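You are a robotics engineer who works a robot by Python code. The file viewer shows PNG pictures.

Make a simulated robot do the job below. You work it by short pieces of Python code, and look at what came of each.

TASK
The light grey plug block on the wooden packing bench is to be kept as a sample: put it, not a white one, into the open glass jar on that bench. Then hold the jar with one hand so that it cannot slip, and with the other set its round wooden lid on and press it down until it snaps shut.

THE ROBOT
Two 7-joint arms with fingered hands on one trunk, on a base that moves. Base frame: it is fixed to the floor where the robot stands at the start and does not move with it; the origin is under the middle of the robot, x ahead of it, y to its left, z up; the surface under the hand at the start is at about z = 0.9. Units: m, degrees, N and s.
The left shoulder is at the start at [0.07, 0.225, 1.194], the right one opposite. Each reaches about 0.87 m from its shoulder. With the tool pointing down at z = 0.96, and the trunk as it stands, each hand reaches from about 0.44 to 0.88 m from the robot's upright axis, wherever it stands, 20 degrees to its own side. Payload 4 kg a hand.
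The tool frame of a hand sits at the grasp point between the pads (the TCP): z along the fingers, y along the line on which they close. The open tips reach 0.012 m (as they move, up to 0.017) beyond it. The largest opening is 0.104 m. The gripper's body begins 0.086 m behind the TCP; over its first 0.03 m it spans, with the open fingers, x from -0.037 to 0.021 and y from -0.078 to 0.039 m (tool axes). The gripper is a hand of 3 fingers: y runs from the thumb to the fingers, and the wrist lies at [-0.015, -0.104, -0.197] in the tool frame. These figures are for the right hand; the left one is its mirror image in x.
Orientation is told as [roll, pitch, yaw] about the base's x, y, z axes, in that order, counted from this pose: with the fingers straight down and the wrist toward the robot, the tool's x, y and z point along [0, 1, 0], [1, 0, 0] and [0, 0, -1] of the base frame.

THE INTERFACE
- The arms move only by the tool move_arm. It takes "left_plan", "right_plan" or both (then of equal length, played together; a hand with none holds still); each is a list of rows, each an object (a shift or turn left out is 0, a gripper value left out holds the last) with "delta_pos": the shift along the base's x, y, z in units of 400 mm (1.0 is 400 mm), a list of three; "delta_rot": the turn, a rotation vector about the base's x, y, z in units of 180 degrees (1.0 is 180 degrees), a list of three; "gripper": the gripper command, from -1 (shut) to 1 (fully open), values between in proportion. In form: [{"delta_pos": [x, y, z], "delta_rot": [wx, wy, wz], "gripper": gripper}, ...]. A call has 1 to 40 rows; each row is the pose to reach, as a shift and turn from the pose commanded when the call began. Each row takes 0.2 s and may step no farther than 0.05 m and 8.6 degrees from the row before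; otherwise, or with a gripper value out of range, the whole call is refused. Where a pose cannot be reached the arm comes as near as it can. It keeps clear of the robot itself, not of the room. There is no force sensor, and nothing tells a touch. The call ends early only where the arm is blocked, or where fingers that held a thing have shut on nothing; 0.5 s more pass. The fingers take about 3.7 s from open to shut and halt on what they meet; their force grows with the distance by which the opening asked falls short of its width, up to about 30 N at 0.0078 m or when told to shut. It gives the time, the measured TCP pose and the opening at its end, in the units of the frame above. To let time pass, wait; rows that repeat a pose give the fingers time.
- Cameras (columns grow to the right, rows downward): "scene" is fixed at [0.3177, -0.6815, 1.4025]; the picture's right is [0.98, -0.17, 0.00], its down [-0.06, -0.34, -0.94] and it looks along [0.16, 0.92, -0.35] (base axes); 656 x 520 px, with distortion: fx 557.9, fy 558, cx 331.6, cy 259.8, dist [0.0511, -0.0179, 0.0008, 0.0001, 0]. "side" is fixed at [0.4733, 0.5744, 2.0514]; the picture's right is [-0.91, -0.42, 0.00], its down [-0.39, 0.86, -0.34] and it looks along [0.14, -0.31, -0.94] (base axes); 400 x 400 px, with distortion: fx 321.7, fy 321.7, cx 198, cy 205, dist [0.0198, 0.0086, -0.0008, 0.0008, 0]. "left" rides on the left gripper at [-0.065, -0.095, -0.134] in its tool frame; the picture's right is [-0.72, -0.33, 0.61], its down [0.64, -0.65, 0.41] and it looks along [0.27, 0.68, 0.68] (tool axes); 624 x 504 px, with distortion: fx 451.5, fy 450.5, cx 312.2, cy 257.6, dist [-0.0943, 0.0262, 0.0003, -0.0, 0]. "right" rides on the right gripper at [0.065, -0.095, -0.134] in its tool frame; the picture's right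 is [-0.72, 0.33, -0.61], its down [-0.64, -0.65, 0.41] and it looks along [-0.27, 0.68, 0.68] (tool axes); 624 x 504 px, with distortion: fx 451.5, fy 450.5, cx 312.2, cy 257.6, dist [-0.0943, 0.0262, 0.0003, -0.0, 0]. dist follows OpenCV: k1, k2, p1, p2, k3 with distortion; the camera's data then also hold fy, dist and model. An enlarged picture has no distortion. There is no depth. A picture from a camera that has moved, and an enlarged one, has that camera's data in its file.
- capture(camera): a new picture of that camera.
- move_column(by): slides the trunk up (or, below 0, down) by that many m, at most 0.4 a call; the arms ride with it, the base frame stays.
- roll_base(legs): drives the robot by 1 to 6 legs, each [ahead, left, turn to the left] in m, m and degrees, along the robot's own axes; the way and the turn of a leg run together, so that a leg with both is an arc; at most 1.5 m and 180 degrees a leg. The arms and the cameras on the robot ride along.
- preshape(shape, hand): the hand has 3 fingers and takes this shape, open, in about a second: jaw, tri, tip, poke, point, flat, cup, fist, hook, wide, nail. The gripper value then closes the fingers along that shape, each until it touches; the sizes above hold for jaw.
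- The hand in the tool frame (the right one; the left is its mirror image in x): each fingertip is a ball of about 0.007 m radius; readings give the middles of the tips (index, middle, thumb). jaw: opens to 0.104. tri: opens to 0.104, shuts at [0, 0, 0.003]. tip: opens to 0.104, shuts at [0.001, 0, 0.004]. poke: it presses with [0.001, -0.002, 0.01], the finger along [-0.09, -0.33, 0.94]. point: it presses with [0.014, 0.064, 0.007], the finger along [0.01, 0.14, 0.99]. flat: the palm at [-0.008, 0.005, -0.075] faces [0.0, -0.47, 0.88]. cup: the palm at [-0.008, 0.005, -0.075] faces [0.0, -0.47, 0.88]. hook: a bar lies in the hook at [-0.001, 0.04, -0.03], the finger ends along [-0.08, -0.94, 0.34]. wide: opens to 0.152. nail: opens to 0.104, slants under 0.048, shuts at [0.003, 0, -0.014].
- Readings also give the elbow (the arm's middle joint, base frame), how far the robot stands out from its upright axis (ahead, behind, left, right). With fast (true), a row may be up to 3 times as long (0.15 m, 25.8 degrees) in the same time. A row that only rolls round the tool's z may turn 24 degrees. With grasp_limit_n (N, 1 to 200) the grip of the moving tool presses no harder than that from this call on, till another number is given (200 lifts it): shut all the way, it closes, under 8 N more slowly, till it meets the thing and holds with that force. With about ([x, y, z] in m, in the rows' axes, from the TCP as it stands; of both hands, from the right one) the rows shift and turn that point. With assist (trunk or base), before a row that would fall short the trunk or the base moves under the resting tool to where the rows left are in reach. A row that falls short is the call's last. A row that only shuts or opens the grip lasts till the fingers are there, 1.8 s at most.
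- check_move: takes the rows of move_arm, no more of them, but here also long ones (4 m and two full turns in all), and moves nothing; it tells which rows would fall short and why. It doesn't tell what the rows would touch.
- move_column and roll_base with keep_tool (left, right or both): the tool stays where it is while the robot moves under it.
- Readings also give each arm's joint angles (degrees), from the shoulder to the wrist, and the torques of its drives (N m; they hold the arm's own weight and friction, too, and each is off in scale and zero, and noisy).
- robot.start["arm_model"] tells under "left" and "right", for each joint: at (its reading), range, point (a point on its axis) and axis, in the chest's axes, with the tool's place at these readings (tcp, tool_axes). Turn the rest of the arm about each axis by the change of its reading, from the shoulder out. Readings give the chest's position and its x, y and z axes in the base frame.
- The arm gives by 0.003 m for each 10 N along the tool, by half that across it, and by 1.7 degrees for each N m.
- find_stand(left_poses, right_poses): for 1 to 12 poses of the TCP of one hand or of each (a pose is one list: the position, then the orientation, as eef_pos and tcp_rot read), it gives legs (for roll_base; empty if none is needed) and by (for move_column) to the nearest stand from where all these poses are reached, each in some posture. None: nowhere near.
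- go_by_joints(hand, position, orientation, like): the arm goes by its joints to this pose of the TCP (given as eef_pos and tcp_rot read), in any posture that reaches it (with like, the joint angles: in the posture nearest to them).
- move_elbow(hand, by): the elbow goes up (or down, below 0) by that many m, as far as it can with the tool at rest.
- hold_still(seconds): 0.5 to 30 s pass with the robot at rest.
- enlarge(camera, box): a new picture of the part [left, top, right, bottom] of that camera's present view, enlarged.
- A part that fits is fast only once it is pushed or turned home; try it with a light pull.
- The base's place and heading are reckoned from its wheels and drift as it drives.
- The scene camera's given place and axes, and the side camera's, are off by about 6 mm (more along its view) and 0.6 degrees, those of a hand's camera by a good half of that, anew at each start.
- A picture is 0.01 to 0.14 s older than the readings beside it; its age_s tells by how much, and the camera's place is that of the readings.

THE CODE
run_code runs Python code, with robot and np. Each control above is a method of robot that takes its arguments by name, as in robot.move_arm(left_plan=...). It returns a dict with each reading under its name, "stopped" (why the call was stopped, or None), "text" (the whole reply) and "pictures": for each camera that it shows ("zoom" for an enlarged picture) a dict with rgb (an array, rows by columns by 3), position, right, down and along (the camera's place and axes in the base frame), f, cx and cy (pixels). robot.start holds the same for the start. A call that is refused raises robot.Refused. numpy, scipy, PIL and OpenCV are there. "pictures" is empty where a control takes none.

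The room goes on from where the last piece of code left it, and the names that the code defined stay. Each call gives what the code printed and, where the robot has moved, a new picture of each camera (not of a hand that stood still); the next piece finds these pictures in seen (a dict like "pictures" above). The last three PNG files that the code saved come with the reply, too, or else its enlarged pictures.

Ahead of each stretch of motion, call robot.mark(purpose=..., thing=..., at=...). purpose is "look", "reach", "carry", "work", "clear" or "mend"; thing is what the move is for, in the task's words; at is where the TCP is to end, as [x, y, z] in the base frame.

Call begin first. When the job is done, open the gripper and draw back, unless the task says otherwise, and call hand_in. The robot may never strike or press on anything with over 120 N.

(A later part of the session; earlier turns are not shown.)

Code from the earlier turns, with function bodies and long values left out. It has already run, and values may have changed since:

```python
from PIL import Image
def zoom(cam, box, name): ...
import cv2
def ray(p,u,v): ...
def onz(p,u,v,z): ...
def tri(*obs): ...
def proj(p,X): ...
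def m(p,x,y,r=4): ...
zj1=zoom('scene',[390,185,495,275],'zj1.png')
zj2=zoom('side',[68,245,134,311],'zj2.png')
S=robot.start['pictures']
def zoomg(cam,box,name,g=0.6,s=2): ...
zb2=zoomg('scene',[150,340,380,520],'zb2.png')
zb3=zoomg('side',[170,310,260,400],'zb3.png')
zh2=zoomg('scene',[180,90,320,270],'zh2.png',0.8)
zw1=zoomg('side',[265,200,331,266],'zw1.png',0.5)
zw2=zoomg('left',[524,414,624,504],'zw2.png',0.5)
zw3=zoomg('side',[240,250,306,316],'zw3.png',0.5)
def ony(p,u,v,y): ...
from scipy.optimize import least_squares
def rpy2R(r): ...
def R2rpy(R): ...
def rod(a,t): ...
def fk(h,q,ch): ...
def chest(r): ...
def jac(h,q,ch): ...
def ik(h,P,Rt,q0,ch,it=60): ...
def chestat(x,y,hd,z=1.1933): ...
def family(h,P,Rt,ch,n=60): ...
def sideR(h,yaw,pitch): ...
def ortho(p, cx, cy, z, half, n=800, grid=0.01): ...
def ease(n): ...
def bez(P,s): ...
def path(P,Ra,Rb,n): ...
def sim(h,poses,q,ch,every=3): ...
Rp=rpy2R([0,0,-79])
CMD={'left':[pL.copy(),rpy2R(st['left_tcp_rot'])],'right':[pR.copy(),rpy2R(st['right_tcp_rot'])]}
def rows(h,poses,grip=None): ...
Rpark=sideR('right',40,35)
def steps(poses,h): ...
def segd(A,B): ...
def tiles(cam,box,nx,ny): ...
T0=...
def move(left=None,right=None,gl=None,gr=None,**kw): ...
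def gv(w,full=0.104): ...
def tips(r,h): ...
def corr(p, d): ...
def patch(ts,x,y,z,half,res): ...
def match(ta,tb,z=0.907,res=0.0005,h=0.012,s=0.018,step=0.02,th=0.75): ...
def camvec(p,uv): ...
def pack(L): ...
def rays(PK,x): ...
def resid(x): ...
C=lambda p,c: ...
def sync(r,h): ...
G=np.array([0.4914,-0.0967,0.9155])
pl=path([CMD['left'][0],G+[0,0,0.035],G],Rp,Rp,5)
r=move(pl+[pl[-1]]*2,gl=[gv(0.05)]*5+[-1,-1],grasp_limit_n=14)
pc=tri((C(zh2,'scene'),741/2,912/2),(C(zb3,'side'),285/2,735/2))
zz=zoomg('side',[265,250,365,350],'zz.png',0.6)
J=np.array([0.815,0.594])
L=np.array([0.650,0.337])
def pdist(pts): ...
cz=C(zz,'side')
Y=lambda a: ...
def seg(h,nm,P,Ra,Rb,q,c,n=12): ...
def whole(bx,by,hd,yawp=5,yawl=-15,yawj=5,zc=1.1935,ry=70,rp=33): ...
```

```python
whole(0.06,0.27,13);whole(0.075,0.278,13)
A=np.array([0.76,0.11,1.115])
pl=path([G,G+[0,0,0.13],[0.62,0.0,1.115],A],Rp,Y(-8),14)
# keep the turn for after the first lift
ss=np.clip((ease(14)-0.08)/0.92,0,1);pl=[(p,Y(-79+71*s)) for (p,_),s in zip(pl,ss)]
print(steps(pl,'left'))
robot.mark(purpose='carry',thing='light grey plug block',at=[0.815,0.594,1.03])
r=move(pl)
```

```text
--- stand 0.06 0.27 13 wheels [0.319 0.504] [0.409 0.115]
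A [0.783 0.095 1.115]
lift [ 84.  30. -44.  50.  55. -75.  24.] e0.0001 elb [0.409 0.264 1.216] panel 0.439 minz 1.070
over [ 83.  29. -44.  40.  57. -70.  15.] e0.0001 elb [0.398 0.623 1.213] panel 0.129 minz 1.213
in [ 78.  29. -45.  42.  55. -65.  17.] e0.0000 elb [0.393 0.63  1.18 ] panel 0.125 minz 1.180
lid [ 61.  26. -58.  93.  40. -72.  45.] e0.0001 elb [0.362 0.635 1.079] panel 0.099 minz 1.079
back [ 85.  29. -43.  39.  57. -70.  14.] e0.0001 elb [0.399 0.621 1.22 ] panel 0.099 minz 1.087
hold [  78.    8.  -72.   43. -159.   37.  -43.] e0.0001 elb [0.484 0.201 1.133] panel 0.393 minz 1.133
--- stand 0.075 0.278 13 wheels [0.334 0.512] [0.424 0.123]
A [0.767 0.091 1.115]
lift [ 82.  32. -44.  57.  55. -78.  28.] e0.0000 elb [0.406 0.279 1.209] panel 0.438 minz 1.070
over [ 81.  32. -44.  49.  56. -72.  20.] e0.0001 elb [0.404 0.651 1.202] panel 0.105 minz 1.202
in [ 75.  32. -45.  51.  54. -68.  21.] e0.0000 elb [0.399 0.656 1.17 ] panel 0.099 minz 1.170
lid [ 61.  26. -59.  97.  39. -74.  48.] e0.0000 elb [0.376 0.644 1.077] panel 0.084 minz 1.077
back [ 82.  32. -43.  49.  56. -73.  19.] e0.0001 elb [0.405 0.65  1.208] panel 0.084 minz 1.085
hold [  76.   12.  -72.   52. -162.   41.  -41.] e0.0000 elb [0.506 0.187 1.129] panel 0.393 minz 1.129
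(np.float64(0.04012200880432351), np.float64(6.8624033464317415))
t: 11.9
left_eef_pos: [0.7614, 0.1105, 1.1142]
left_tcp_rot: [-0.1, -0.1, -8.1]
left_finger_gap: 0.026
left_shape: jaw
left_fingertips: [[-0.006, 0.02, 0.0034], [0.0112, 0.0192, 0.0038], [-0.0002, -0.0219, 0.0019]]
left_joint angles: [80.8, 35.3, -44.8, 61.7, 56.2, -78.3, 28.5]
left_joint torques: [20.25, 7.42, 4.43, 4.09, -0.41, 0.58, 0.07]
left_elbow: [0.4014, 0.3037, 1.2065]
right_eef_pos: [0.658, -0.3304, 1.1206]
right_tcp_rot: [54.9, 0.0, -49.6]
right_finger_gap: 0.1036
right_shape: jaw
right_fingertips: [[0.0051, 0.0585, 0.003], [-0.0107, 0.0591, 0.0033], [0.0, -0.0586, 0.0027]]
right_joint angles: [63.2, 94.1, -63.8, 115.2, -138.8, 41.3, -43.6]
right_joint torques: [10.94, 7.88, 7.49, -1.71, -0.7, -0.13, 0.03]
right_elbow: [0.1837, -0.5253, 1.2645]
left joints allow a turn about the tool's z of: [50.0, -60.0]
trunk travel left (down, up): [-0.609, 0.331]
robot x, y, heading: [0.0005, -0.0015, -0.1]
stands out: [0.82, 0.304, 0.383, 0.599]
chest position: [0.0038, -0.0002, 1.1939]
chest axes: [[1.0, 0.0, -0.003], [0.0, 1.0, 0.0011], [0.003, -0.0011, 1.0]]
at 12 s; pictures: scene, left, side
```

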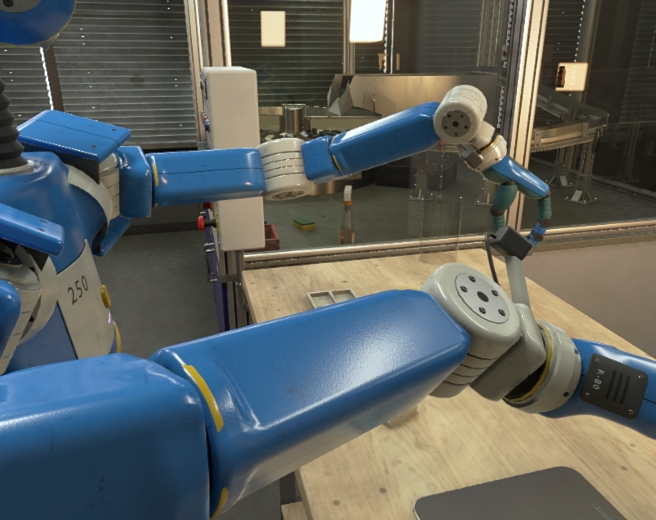

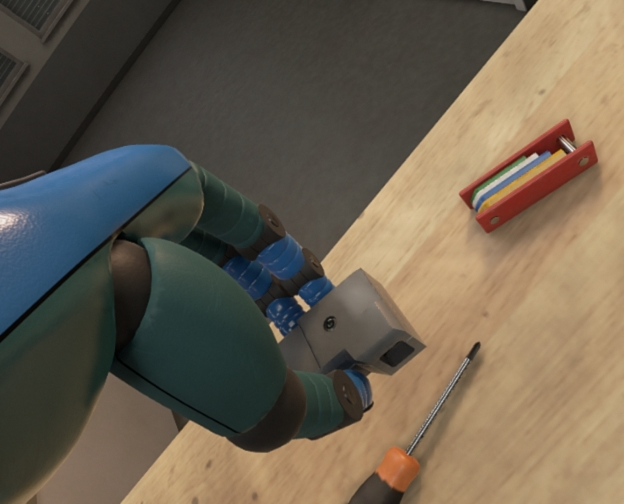

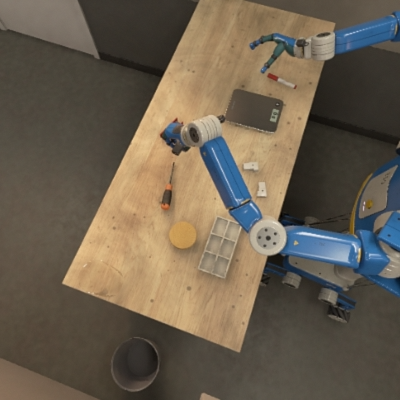

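```python
z4b=zoom('side',[225,140,290,205],'z4b.png')
print('pale tops now',m(z4b,226,275),m(z4b,132,160))
r2=r
th=np.radians(13);V=np.array([[np.sin(th),-(1-np.cos(th))],[1-np.cos(th),np.sin(th)]])/th
a_,l_=np.linalg.solve(V,[0.066,0.275]);print(a_,l_)
robot.mark(purpose='carry',thing='light grey plug block',at=[0.815,0.594,1.03])
r=robot.roll_base(legs=[[float(a_),float(l_),13]]);print(r['text'])
```

```text
z4b.png (400, 400, 3) {'position': array([0.473, 0.574, 2.051]), 'right': array([-0.909, -0.416,  0.   ]), 'down': array([-0.392,  0.857, -0.336]), 'along': array([ 0.14 , -0.305, -0.942]), 'f': 1981.5, 'cx': -165.8, 'cy': 399.9, 'age_s': 0.069}
pale tops now [208.185 194.21  170.901] [207.012 192.519 168.21 ]
0.0969143752521832 0.2663317661455467
t: 14.6
left_eef_pos: [0.781, 0.5531, 1.1151]
left_tcp_rot: [0.0, -0.2, 5.3]
left_finger_gap: 0.0264
left_shape: jaw
left_fingertips: [[-0.0069, 0.0177, 0.0036], [0.0105, 0.0184, 0.003], [0.0003, -0.0224, 0.0035]]
left_joint angles: [80.7, 35.4, -44.8, 62.1, 56.1, -78.4, 28.7]
left_joint torques: [21.27, 6.69, 4.48, 3.68, -0.35, 0.48, 0.07]
left_elbow: [0.3843, 0.6618, 1.2095]
right_eef_pos: [0.7816, 0.1007, 1.1209]
right_tcp_rot: [55.1, 0.1, -36.5]
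right_finger_gap: 0.1036
right_shape: jaw
right_fingertips: [[0.0051, 0.0585, 0.003], [-0.0107, 0.0591, 0.0033], [0.0, -0.0586, 0.0027]]
right_joint angles: [63.1, 94.1, -63.8, 115.1, -138.8, 41.1, -43.3]
right_joint torques: [10.33, 7.58, 7.37, -1.82, -0.7, -0.15, 0.11]
right_elbow: [0.3627, -0.195, 1.2664]
trunk travel left (down, up): [-0.609, 0.331]
robot x, y, heading: [0.064, 0.2691, 13.4]
stands out: [0.819, 0.346, 0.384, 0.599]
chest position: [0.0692, 0.271, 1.1934]
chest axes: [[0.9734, 0.2293, -0.0026], [-0.2293, 0.9734, 0.0008], [0.0028, -0.0002, 1.0]]
at 15 s; pictures: scene, right, left, side, z4b.png
```

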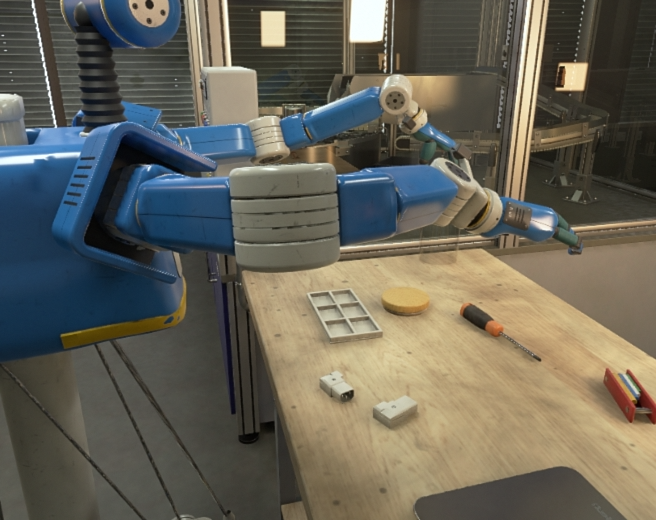

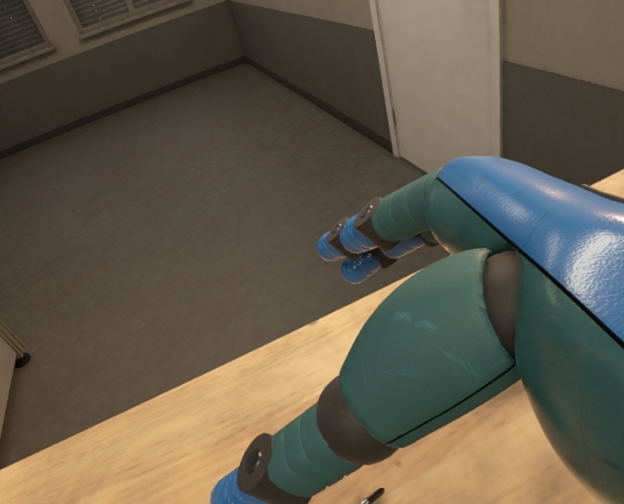

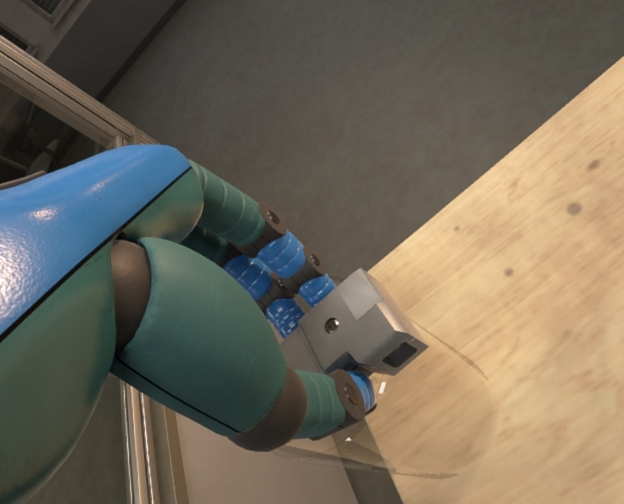

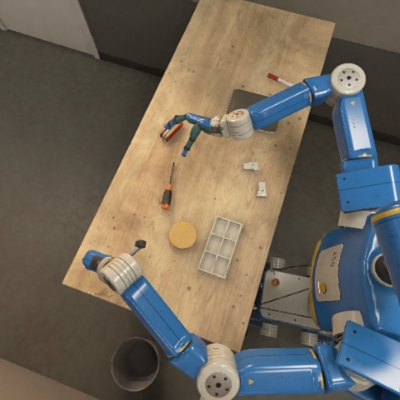

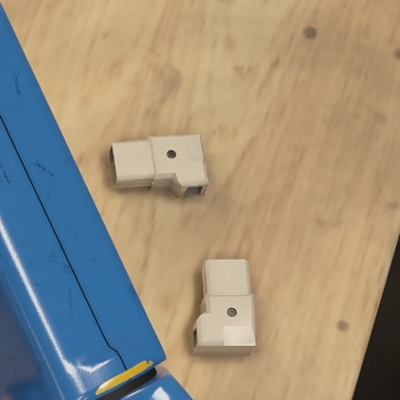

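```python
np.set_printoptions(precision=4)
r3=r
for h in('left','right'): CMD[h]=[np.array(r[h+'_eef_pos']),rpy2R(r[h+'_tcp_rot'])]
T3={'left':tiles('left',[360,60,624,504],1,3),'right':tiles('right',[0,300,624,504],3,1)}
ref=[C(p,'side') for p in T0['side']]
MM=[]
for c in('left','right'):
    mm=match([C(p,c) for p in T3[c]],ref,z=0.8993,step=0.012);a=np.array([k[4] for k in mm]);MM.append(a)
    if len(a):print(c,len(a),np.median(a,0),a[:,2:].std(0))
def circ(c,rad,z,n=72):
    t=np.linspace(0,2*np.pi,n,endpoint=False);return np.stack([c[0]+rad*np.cos(t),c[1]+rad*np.sin(t),np.full(n,z)],1)
def over(p,sets,name,s=2,enh=False):
    a=p['rgb']
    if enh:
        f=a.astype(np.float32);a=np.clip(f+2.5*(f-cv2.GaussianBlur(f,(0,0),8)),0,255).astype(np.uint8)
    im=cv2.resize(a,None,fx=s,fy=s,interpolation=cv2.INTER_CUBIC)
    for P,col in zip(sets,[(255,0,0),(0,255,0),(0,0,255),(255,0,255),(0,255,255)]):
        for u,v in proj(p,P):
            if abs(u)<5000 and abs(v)<5000:cv2.circle(im,(int(round((u+.5)*s)),int(round((v+.5)*s))),1,col,-1)
    Image.fromarray(im).save(name)
J=np.array([0.8151,0.5943])
js=[circ(J,0.05,1.0615),circ(J,0.05,0.9)]
over(C(zj1,'scene'),js,'o1.png',enh=True);over(C(zj2,'side'),js,'o2.png',enh=True)
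zj3=robot.enlarge(camera='left',box=[230,260,520,500])['pictures']['zoom']
over(C(zj3,'left'),js,'o3.png',enh=True)
```

```text
left 151 [ 0.892   0.472   0.0014 -0.0022] [0.0005 0.0004]
right 37 [ 0.82    0.004  -0.0013 -0.0047] [0.0008 0.0007]
at 15 s; pictures: o1.png, o2.png, o3.png
```

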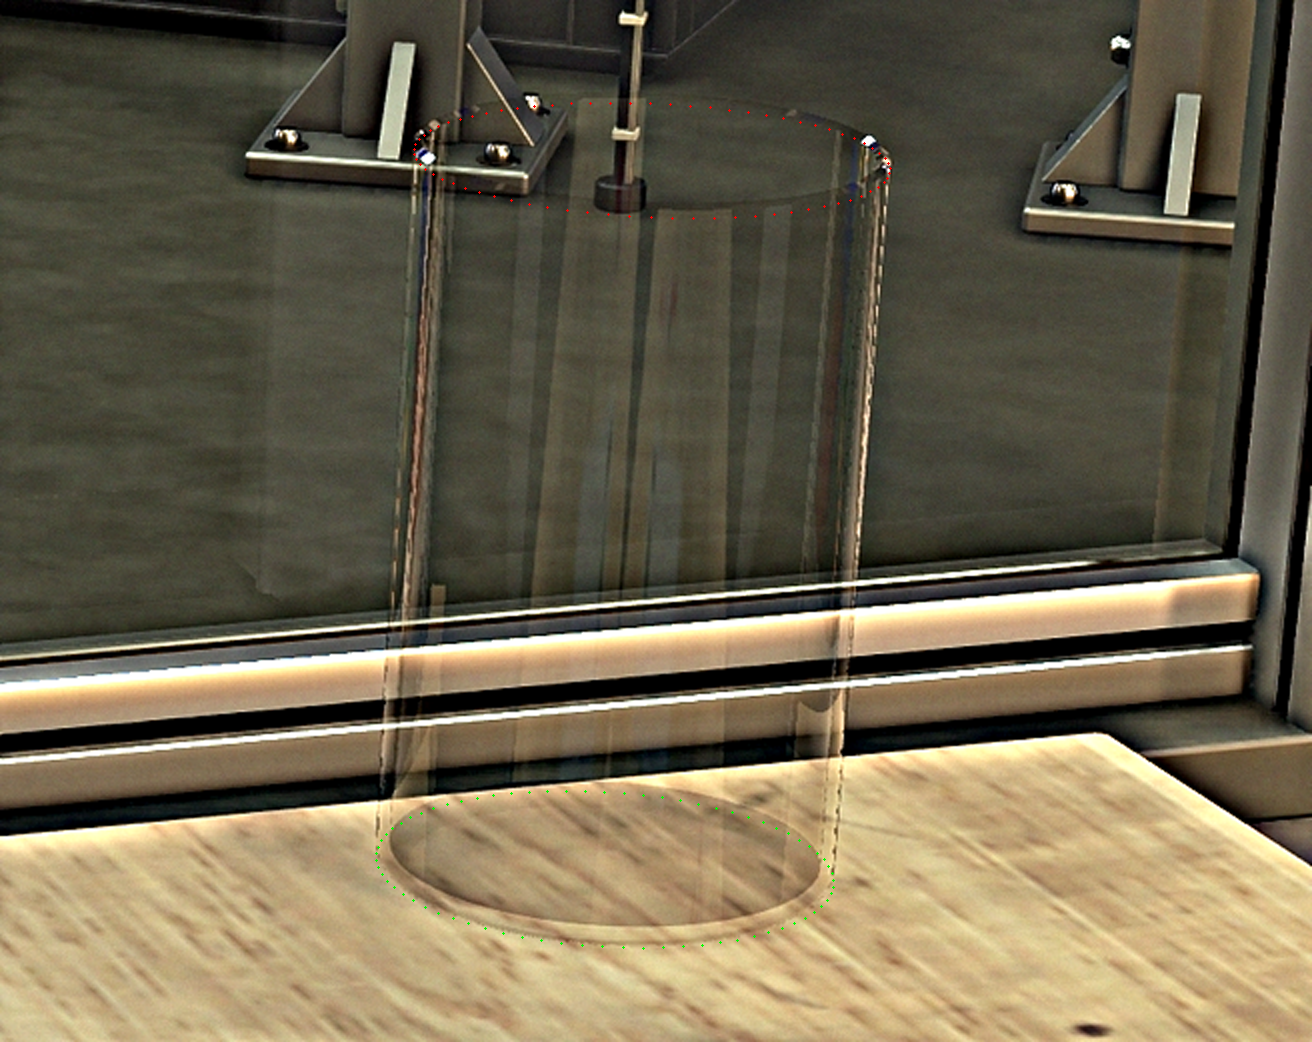

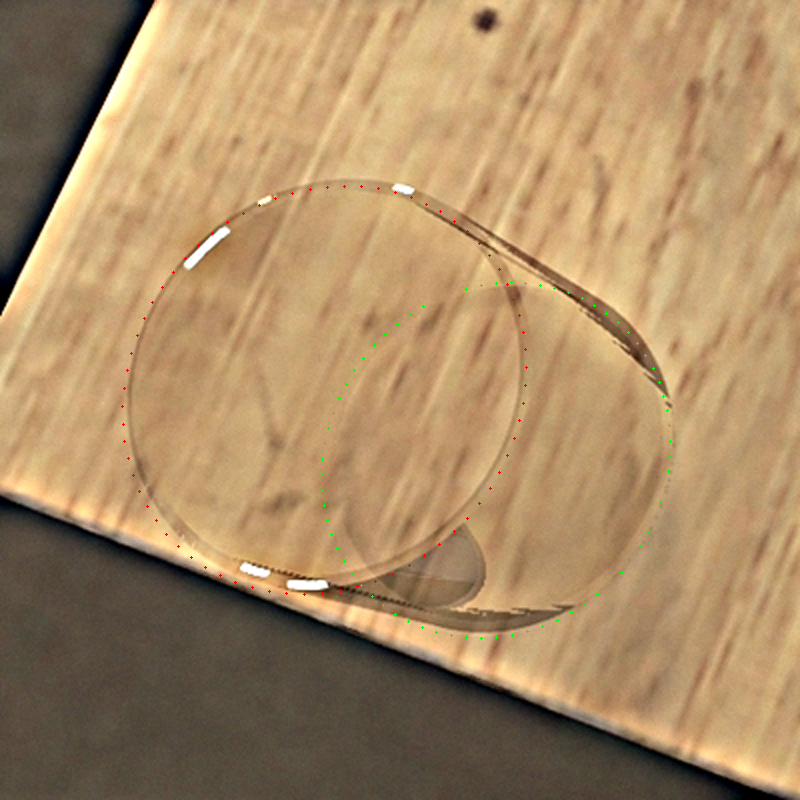

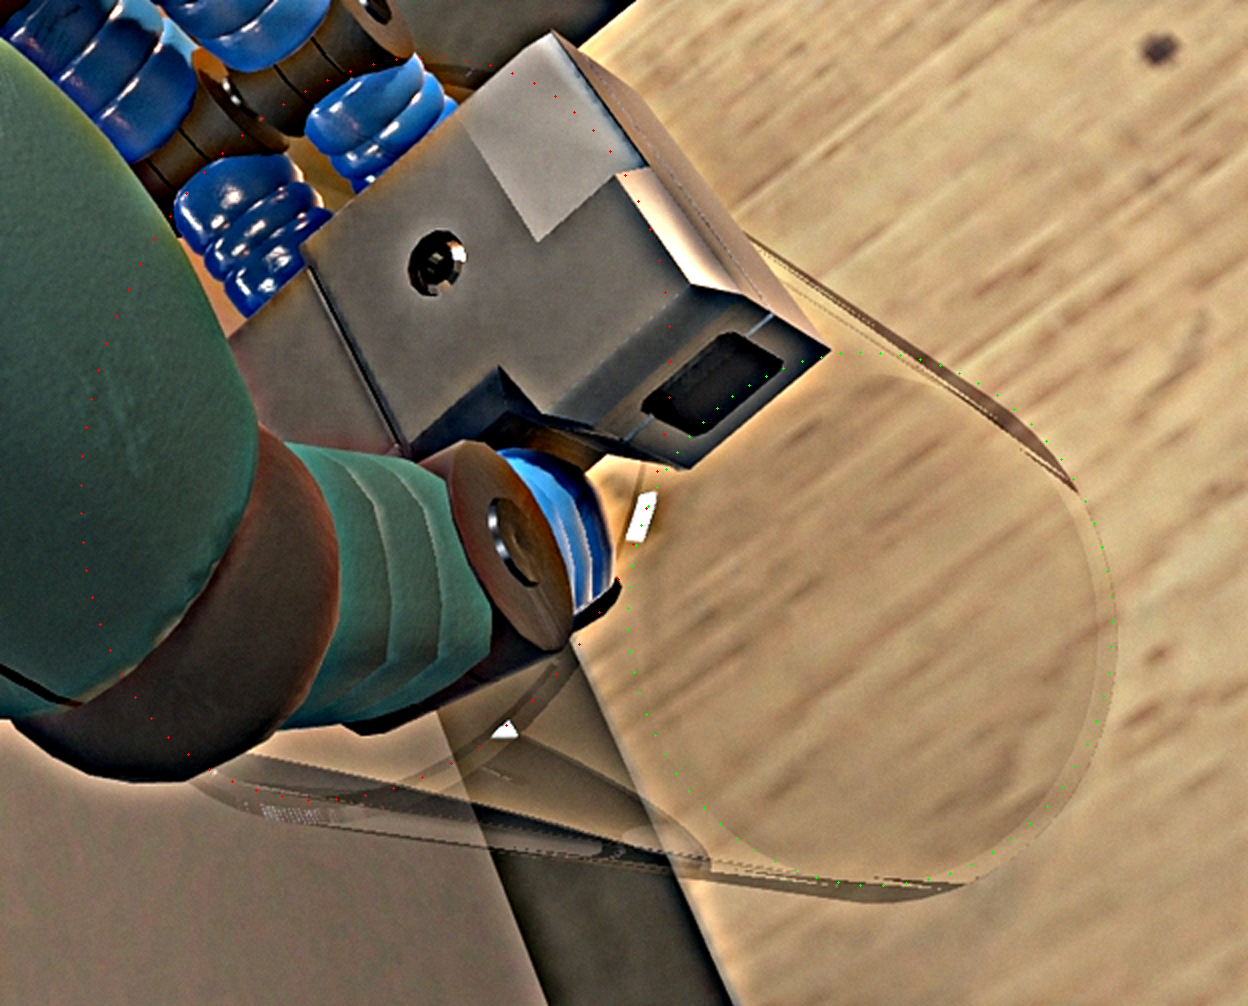

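```python
import os
print(sorted(os.listdir('.'))[-60:])
def fitjar(obs,x0,zfix=None):
    def f(x):
        out=[]
        for p,kind,uv in obs:
            o,d=ray(p,*uv)
            if kind=='sil':
                n_=np.array([-d[1],d[0]]);n_/=np.linalg.norm(n_);out.append(abs((x[:2]-o[:2])@n_)-x[3])
            else:
                z,rad={'bo':(0.9005,x[3]-0.0005),'ro':(x[2]-0.0005,x[3]),'ri':(x[2]-0.0005,x[3]-0.003)}[kind]
                P=o+d*(z-o[2])/d[2];out.append(np.linalg.norm(P[:2]-x[:2])-rad)
        return np.array(out)*1000
    s=least_squares(f,x0);return s.x,np.round(s.fun,1)
p=C(zj3,'left')
obs=[(p,k,(u/2-.25,v/2-.25)) for k,l in dict(bo=[(1118,640),(1103,750),(1040,842),(1078,490)],sil=[(750,233),(1000,398),(860,902),(470,845)],ro=[(450,62),(540,703),(480,754),(655,520)],ri=[(641,470),(555,662),(480,738),(400,778)]).items() for u,v in l]
print(fitjar(obs,[0.814,0.595,1.06,0.05]))
```

```text
['.link', '.mark', '.new', '.shown', 'now.json', 'o1.png', 'o2.png', 'o3.png', 'pics', 'printed.txt', 'z1.png', 'z2.png', 'z3.png', 'z4.png', 'z4b.png', 'z5.png', 'z6.png', 'za.png', 'zb.png', 'zb1.png', 'zb2.png', 'zb3.png', 'zc.png', 'zf.png', 'zg1.png', 'zh1.png', 'zh2.png', 'zh3.png', 'zj1.png', 'zj2.png', 'zl1.png', 'zl2.png', 'zl3.png', 'zp.png', 'zw1.png', 'zw2.png', 'zw3.png', 'zy.png', 'zz.png']
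(array([0.8119, 0.5935, 1.0651, 0.0501]), array([-0.7,  0.5,  0.6, -0.5, -0.1,  0.4,  0.3, -0.1, -0. , -0.8, -1.1,  0.6,  0.2,  0.4,  0.4, -0.1]))
at 15 s; pictures: none, as the robot has not moved
```

```python
def toolpts(h,P,rr=None):
    rr=rr or r;return np.array(rr[h+'_eef_pos'])+np.atleast_2d(P)@rpy2R(rr[h+'_tcp_rot']).T
DR=np.array([0.002,-0.002,0])
g1=toolpts('left',[[0,y,z] for y in(-0.045,0.045) for z in np.arange(-0.1,0.011,0.01)])+DR
g2=toolpts('left',[[0,y,z] for y in(-0.035,0.035,0) for z in np.arange(-0.1,0.011,0.01)])+DR
za_=robot.enlarge(camera='scene',box=[400,115,490,190])['pictures']['zoom'];over(C(za_,'scene'),[g1,g2],'o1.png')
zb_=robot.enlarge(camera='left',box=[150,130,400,340])['pictures']['zoom']
g3=toolpts('left',[[-0.02,y,z] for y in(0.02,0.03,0.04) for z in np.arange(-0.08,0.011,0.01)])
over(C(zb_,'left'),[g3],'o2.png')
```

```text
at 15 s; pictures: o1.png, o2.png
```

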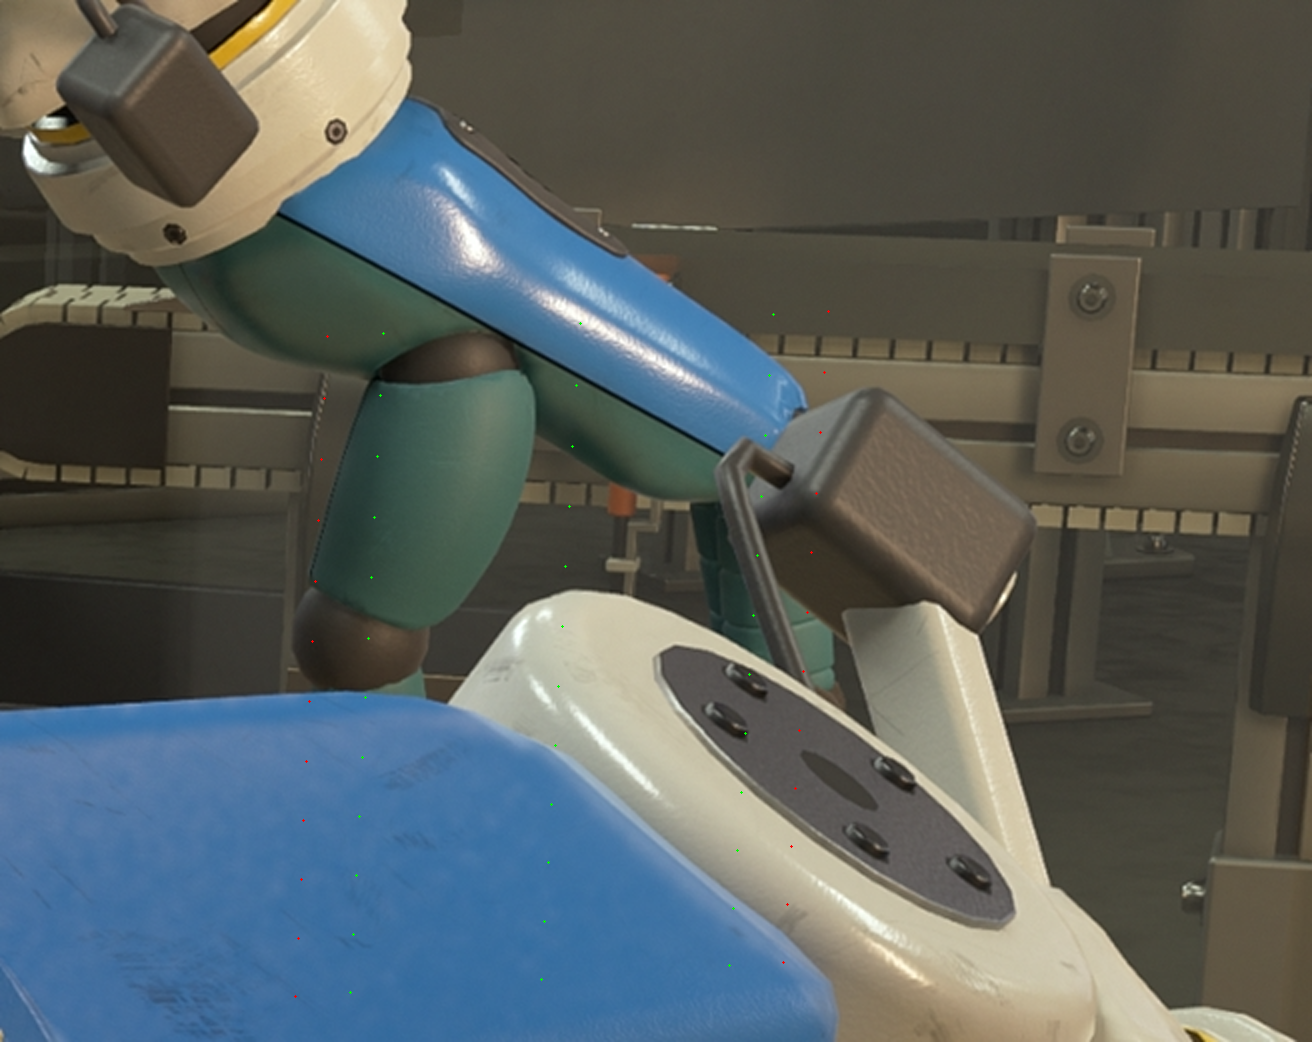

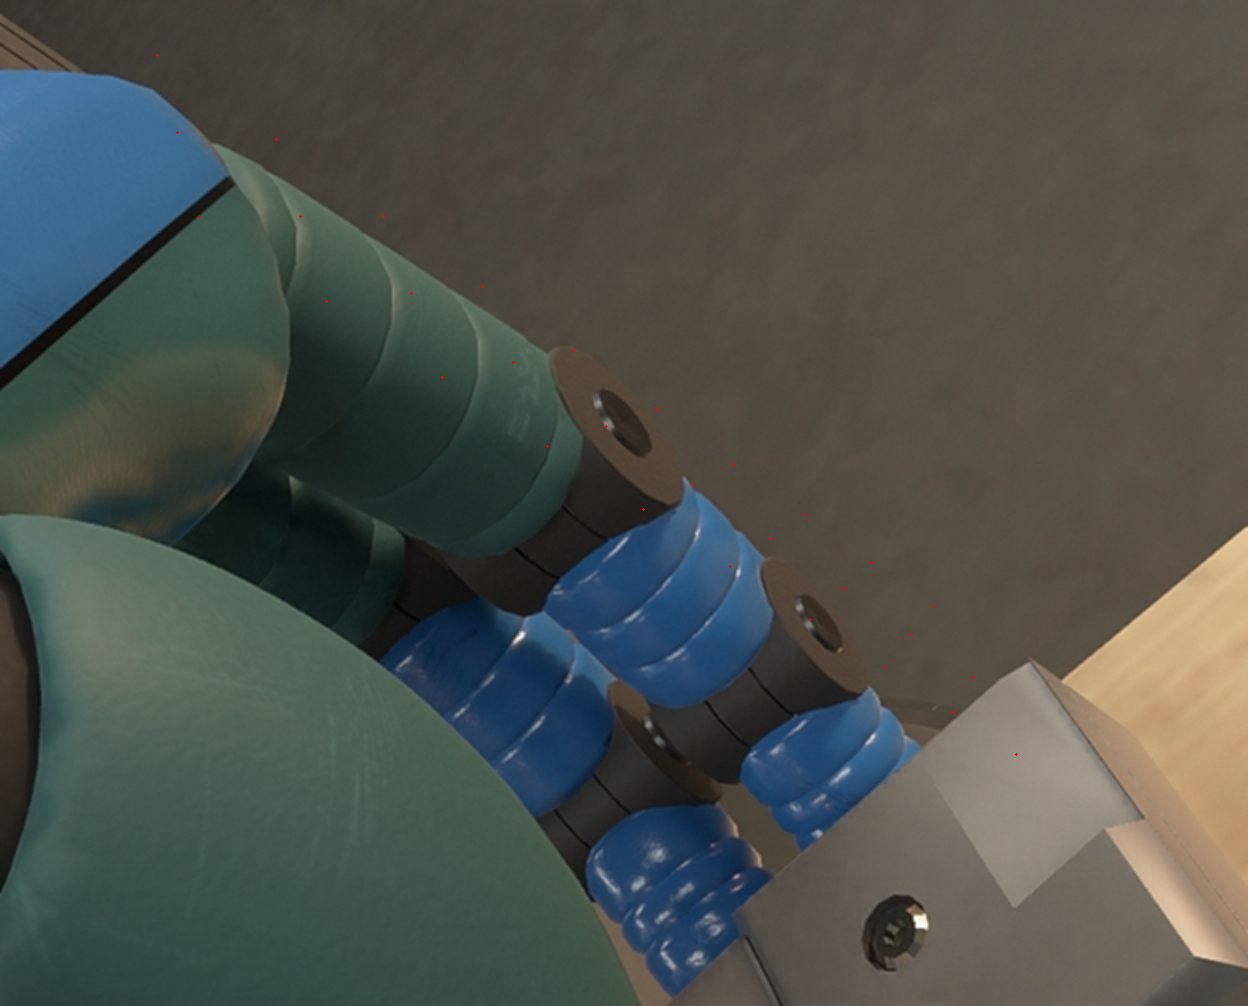

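```python
Jc=np.array([0.8128,0.5945])
Ry=Y(5)
Pin=np.array([Jc[0]-0.0025,Jc[1]-0.001,1.049])
pl=path([CMD['left'][0],[Pin[0],Pin[1],1.115],[Pin[0],Pin[1],1.10],Pin],CMD['left'][1],Ry,8)
print(np.array([p for p,_ in pl]))
robot.mark(purpose='carry',thing='light grey plug block',at=Pin.tolist())
r=move(pl)
zj4=robot.enlarge(camera='left',box=[150,170,560,500])['pictures']['zoom']
over(C(zj4,'left'),[circ(Jc,0.05,1.063),circ(Jc,0.05,0.9),circ(Jc,0.047,1.063)],'o3.png',enh=True)
```

```text
[[0.7878 0.5624 1.1147]
 [0.7955 0.5731 1.113 ]
 [0.8021 0.5822 1.1088]
 [0.8066 0.5885 1.1011]
 [0.8091 0.5918 1.0899]
 [0.8101 0.5932 1.0758]
 [0.8103 0.5935 1.0611]
 [0.8103 0.5935 1.049 ]]
t: 16.6
left_eef_pos: [0.8101, 0.5928, 1.0495]
left_tcp_rot: [0.0, -0.2, 5.2]
left_finger_gap: 0.0264
left_shape: jaw
left_fingertips: [[-0.0069, 0.0177, 0.0036], [0.011, 0.0166, 0.0029], [0.0003, -0.0224, 0.0035]]
left_joint angles: [77.4, 32.1, -44.7, 49.9, 55.2, -68.8, 20.1]
left_joint torques: [20.77, 7.63, 3.67, 3.77, -0.19, 0.63, -0.02]
left_elbow: [0.3894, 0.6461, 1.1807]
right_eef_pos: [0.7822, 0.0985, 1.1215]
right_tcp_rot: [55.1, 0.2, -36.5]
right_finger_gap: 0.1036
right_shape: jaw
right_fingertips: [[0.0051, 0.0585, 0.003], [-0.0107, 0.0591, 0.0033], [0.0, -0.0586, 0.0027]]
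right_joint angles: [63.0, 94.1, -63.8, 115.1, -138.8, 41.1, -43.3]
right_joint torques: [10.77, 7.45, 7.45, -1.83, -0.72, -0.13, 0.06]
right_elbow: [0.3609, -0.1974, 1.2638]
left joints allow a turn about the tool's z of: [30.0, -50.0]
trunk travel left (down, up): [-0.609, 0.331]
robot x, y, heading: [0.0641, 0.2688, 13.4]
stands out: [0.857, 0.346, 0.371, 0.6]
chest position: [0.0693, 0.2702, 1.1938]
chest axes: [[0.9734, 0.2292, -0.0026], [-0.2292, 0.9734, 0.0012], [0.0028, -0.0006, 1.0]]
at 17 s; pictures: scene, left, side, o3.png
```

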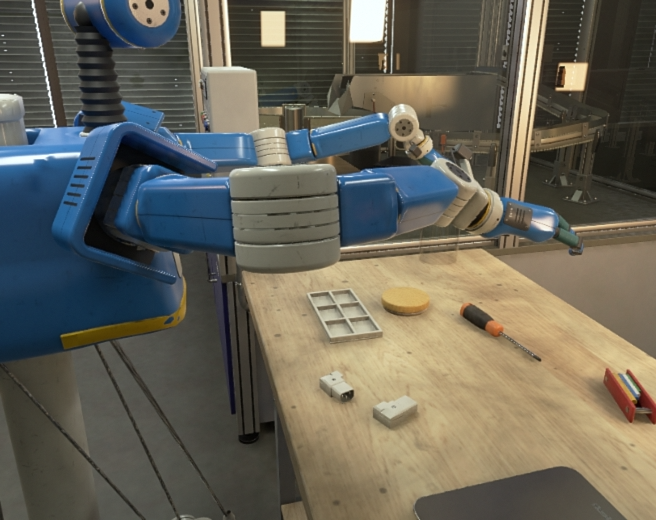

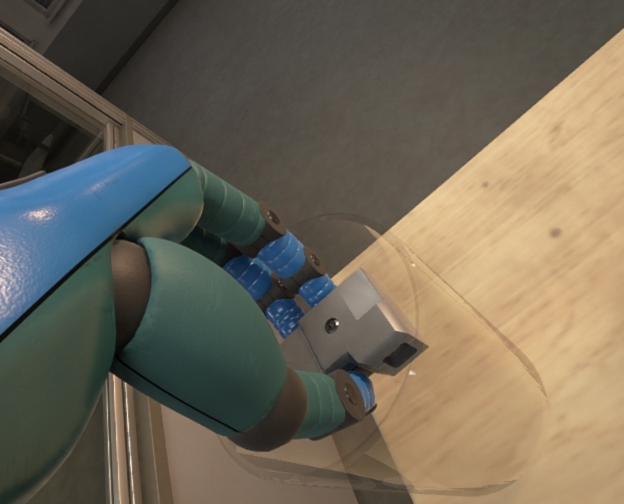

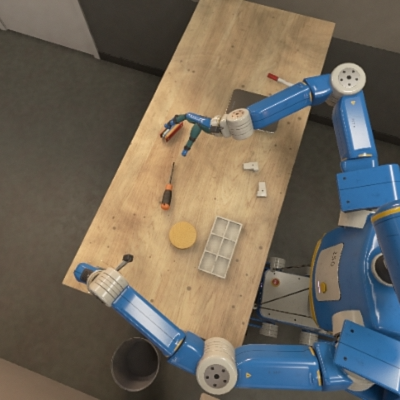

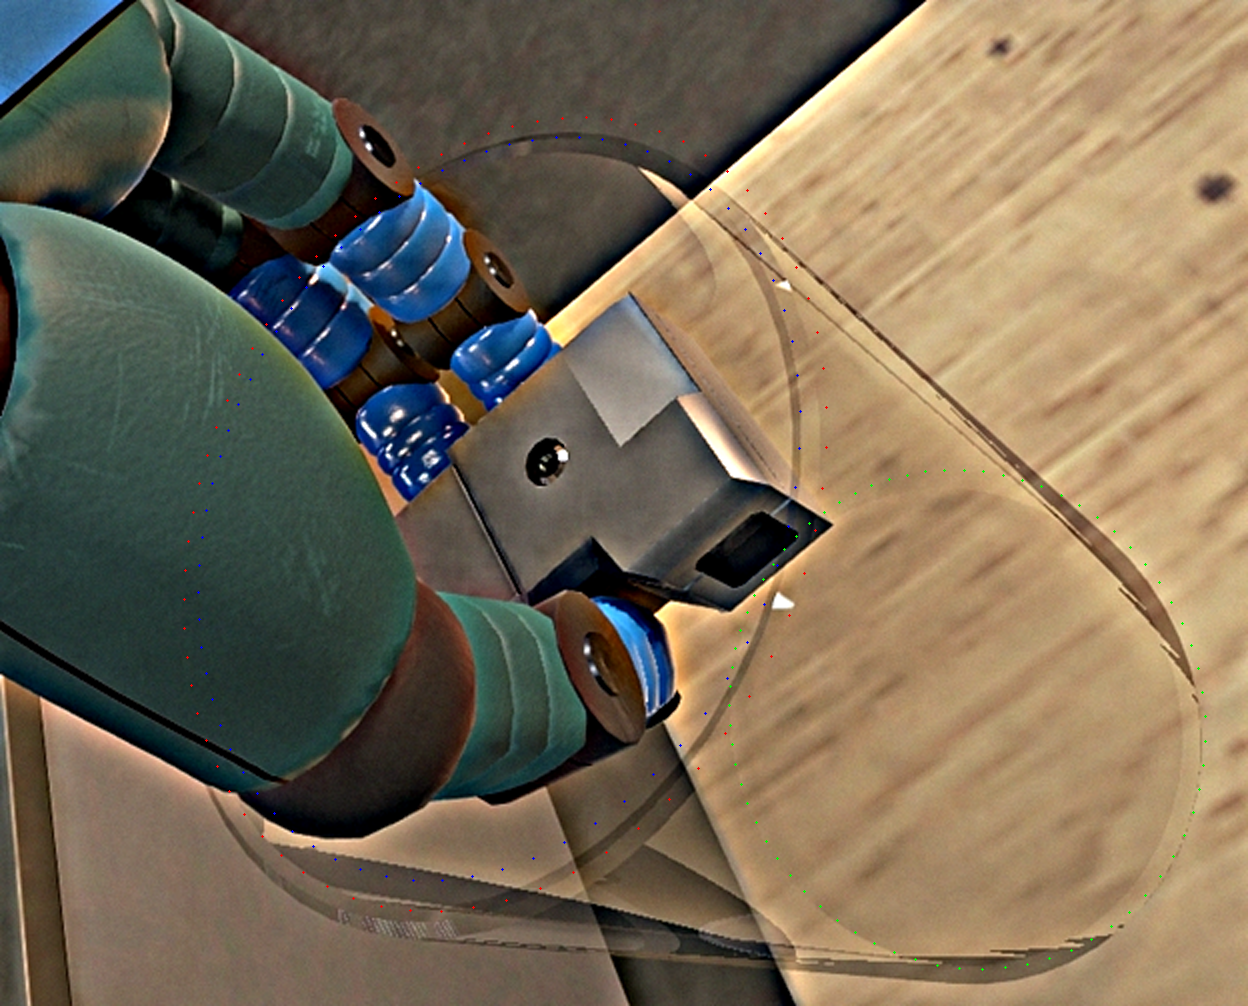

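```python
r4=r
T4={'left':tiles('left',[400,40,624,504],1,3)}
mm=match([C(p,'left') for p in T4['left']],ref,z=0.8993,step=0.012);a=np.array([k[4] for k in mm]);print(len(a),np.median(a,0),a[:,2:].std(0))
p=C(zj4,'left')
O4=dict(bo=[(1201,740),(1185,840),(1130,922)],sil=[(830,291),(1040,479),(900,980),(600,953)],ro=[(570,131),(650,144),(225,835),(290,893),(360,917)],ri=[(560,152),(640,168),(790,410),(775,320),(728,690),(650,795),(570,860)])
obs4=[(p,k,(u/2-.25,v/2-.25)) for k,l in O4.items() for u,v in l]
print(fitjar(obs4,[0.814,0.595,1.06,0.05]));print(fitjar(obs+obs4,[0.814,0.595,1.06,0.05]))
Image.fromarray(zj4['rgb']).save('o3.png')
```

```text
77 [ 0.904   0.508   0.0029 -0.0045] [0.0005 0.0004]
(array([0.8102, 0.5958, 1.0649, 0.0498]), array([-0.2,  0.1,  0.1, -0.3, -0.1,  0.3, -0. ,  0.1,  0.2,  0.7, -0.2, -1.1, -0.1, -0.1, -0. ,  0.3,  0.2,  0.1,  0. ]))
(array([0.811 , 0.5951, 1.0649, 0.05  ]), array([ 0.3,  0.8,  0.3,  1.2,  1.8,  2.3, -1.1, -1.5,  1.8, -1.1, -1.7,  1.2,  0.9,  0.2, -0.2, -1.1, -0.6,  0. ,  0.4, -1.4, -1.2,  1. ,  0.7, -1.2, -1. ,
        1.4,  0.5, -0.4, -1.4, -1.3, -0.6, -0.5,  0.3,  0.4,  0.6]))
at 17 s; pictures: o3.png
```

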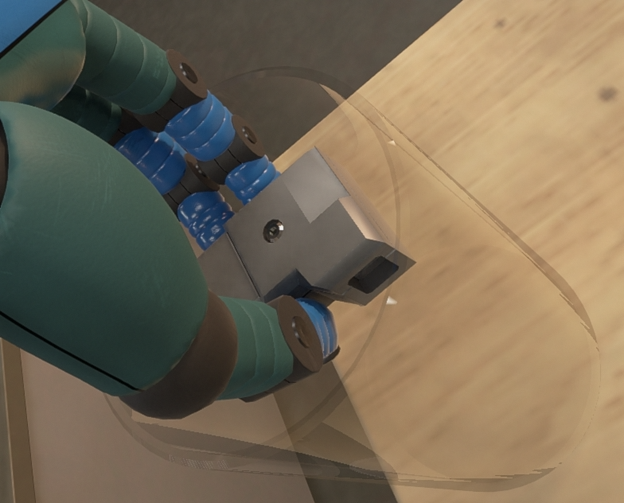

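```python
print([onz(C(S['side'],'side'),u,v,0.91)[:2] for u,v in[(217,216),(243,223),(226,278),(197,269)]])
P0=CMD['left'][0]+[-0.003,0.003,0]
Lh=np.array([0.648,0.341,0.975])
up=[(P0,Ry),(P0,Ry),(P0,Ry),(P0+[0,0,0.012],Ry),(P0+[0,0,0.032],Ry)]
n=12
s_=np.arange(1,n+1)/n;s_=0.6*s_+0.4*np.sin(s_*np.pi/2)
go=[(bez([P0+[0,0,0.032],P0+[-0.005,-0.02,0.075],[0.70,0.35,1.11],Lh],s),Y(5-20*s)) for s in s_]
pl=up+go
g=[-1,gv(0.035),gv(0.035),gv(0.035),gv(0.035)]+[1]*n
np.set_printoptions(precision=3)
q,o=sim('left',pl,r['left_joint angles'],chest(r),1);print(min(pdist(k) for k in o),steps(pl,'left'))
```

```text
[array([0.5679, 0.2168]), array([0.47  , 0.2019]), array([0.4496, 0.4113]), array([0.5541, 0.4251])]
0 [0.807 0.597 1.049] [ 77.  32. -44.  49.  56. -68.  19.] e0.0001 elb [0.39  0.647 1.182] wr [0.702 0.602 1.246]
1 [0.807 0.597 1.049] [ 77.  32. -44.  49.  56. -68.  19.] e0.0001 elb [0.39  0.647 1.182] wr [0.702 0.602 1.246]
2 [0.807 0.597 1.049] [ 77.  32. -44.  49.  56. -68.  19.] e0.0001 elb [0.39  0.647 1.182] wr [0.702 0.602 1.246]
3 [0.807 0.597 1.061] [ 78.  33. -44.  49.  56. -69.  19.] e0.0000 elb [0.391 0.646 1.188] wr [0.702 0.602 1.258]
4 [0.807 0.597 1.081] [ 80.  33. -44.  48.  57. -71.  18.] e0.0000 elb [0.393 0.644 1.199] wr [0.702 0.602 1.278]
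5 [0.803 0.584 1.092] [ 80.  33. -43.  50.  58. -72.  18.] e0.0000 elb [0.393 0.645 1.203] wr [0.698 0.594 1.29 ]
6 [0.793 0.562 1.1  ] [ 80.  34. -43.  55.  58. -74.  20.] e0.0000 elb [0.391 0.648 1.201] wr [0.689 0.576 1.297]
7 [0.78  0.533 1.103] [ 79.  34. -44.  62.  58. -76.  23.] e0.0000 elb [0.389 0.651 1.196] wr [0.676 0.55  1.3  ]
8 [0.764 0.501 1.101] [ 78.  34. -44.  68.  57. -78.  27.] e0.0000 elb [0.388 0.652 1.19 ] wr [0.661 0.521 1.298]
9 [0.747 0.467 1.095] [ 77.  33. -45.  75.  56. -80.  31.] e0.0000 elb [0.388 0.651 1.182] wr [0.644 0.491 1.293]
10 [0.729 0.435 1.085] [ 76.  32. -46.  80.  55. -81.  35.] e0.0000 elb [0.388 0.648 1.173] wr [0.627 0.462 1.283]
11 [0.711 0.407 1.072] [ 74.  31. -47.  85.  54. -81.  38.] e0.0000 elb [0.389 0.644 1.163] wr [0.61  0.437 1.269]
12 [0.695 0.383 1.055] [ 73.  30. -48.  89.  52. -82.  41.] e0.0000 elb [0.389 0.641 1.152] wr [0.595 0.416 1.253]
13 [0.68  0.365 1.037] [ 71.  29. -50.  92.  50. -81.  43.] e0.0000 elb [0.387 0.638 1.14 ] wr [0.581 0.4   1.234]
14 [0.667 0.352 1.016] [ 69.  29. -51.  94.  48. -80.  44.] e0.0000 elb [0.384 0.638 1.127] wr [0.569 0.39  1.214]
15 [0.657 0.344 0.996] [ 67.  28. -53.  96.  47. -79.  45.] e0.0000 elb [0.379 0.639 1.115] wr [0.559 0.384 1.193]
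16 [0.648 0.341 0.975] [ 65.  28. -54.  98.  45. -78.  45.] e0.0000 elb [0.374 0.641 1.103] wr [0.551 0.383 1.172]
0.10258360353925056 (np.float64(0.03827633616250093), np.float64(2.0442095377604126))
at 17 s; pictures: none, as the robot has not moved
```

```python
robot.mark(purpose='clear',thing='light grey plug block',at=P0.tolist())
r=move(up[:2],gl=[-1,gv(0.035)])
zq=robot.enlarge(camera='left',box=[200,190,590,504])['pictures']['zoom'];Image.fromarray(zq['rgb']).save('o1.png')
```

```text
t: 18.2
left_eef_pos: [0.8069, 0.5965, 1.0493]
left_tcp_rot: [0.0, -0.2, 5.3]
left_finger_gap: 0.0345
left_shape: jaw
left_fingertips: [[-0.0052, 0.023, 0.0036], [0.0105, 0.0221, 0.003], [0.0005, -0.0246, 0.0029]]
left_joint angles: [76.8, 33.0, -44.5, 51.4, 55.2, -69.2, 20.5]
left_joint torques: [20.15, 8.1, 3.48, 4.69, -0.2, 0.67, 0.05]
left_elbow: [0.388, 0.6541, 1.1818]
right_eef_pos: [0.7822, 0.0986, 1.1215]
right_tcp_rot: [55.1, 0.1, -36.5]
right_finger_gap: 0.1036
right_shape: jaw
right_fingertips: [[0.0051, 0.0585, 0.003], [-0.0107, 0.0591, 0.0033], [0.0, -0.0586, 0.0027]]
right_joint angles: [63.0, 94.1, -63.8, 115.1, -138.8, 41.0, -43.3]
right_joint torques: [10.73, 7.14, 7.5, -2.09, -0.72, -0.13, 0.1]
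right_elbow: [0.3647, -0.1956, 1.2635]
left joints allow a turn about the tool's z of: [30.0, -50.0]
trunk travel left (down, up): [-0.609, 0.331]
robot x, y, heading: [0.0641, 0.2688, 13.4]
stands out: [0.858, 0.346, 0.377, 0.599]
chest position: [0.0692, 0.2704, 1.1938]
chest axes: [[0.9734, 0.2293, -0.0026], [-0.2293, 0.9734, 0.001], [0.0027, -0.0004, 1.0]]
at 18 s; pictures: scene, left, side, o1.png
```

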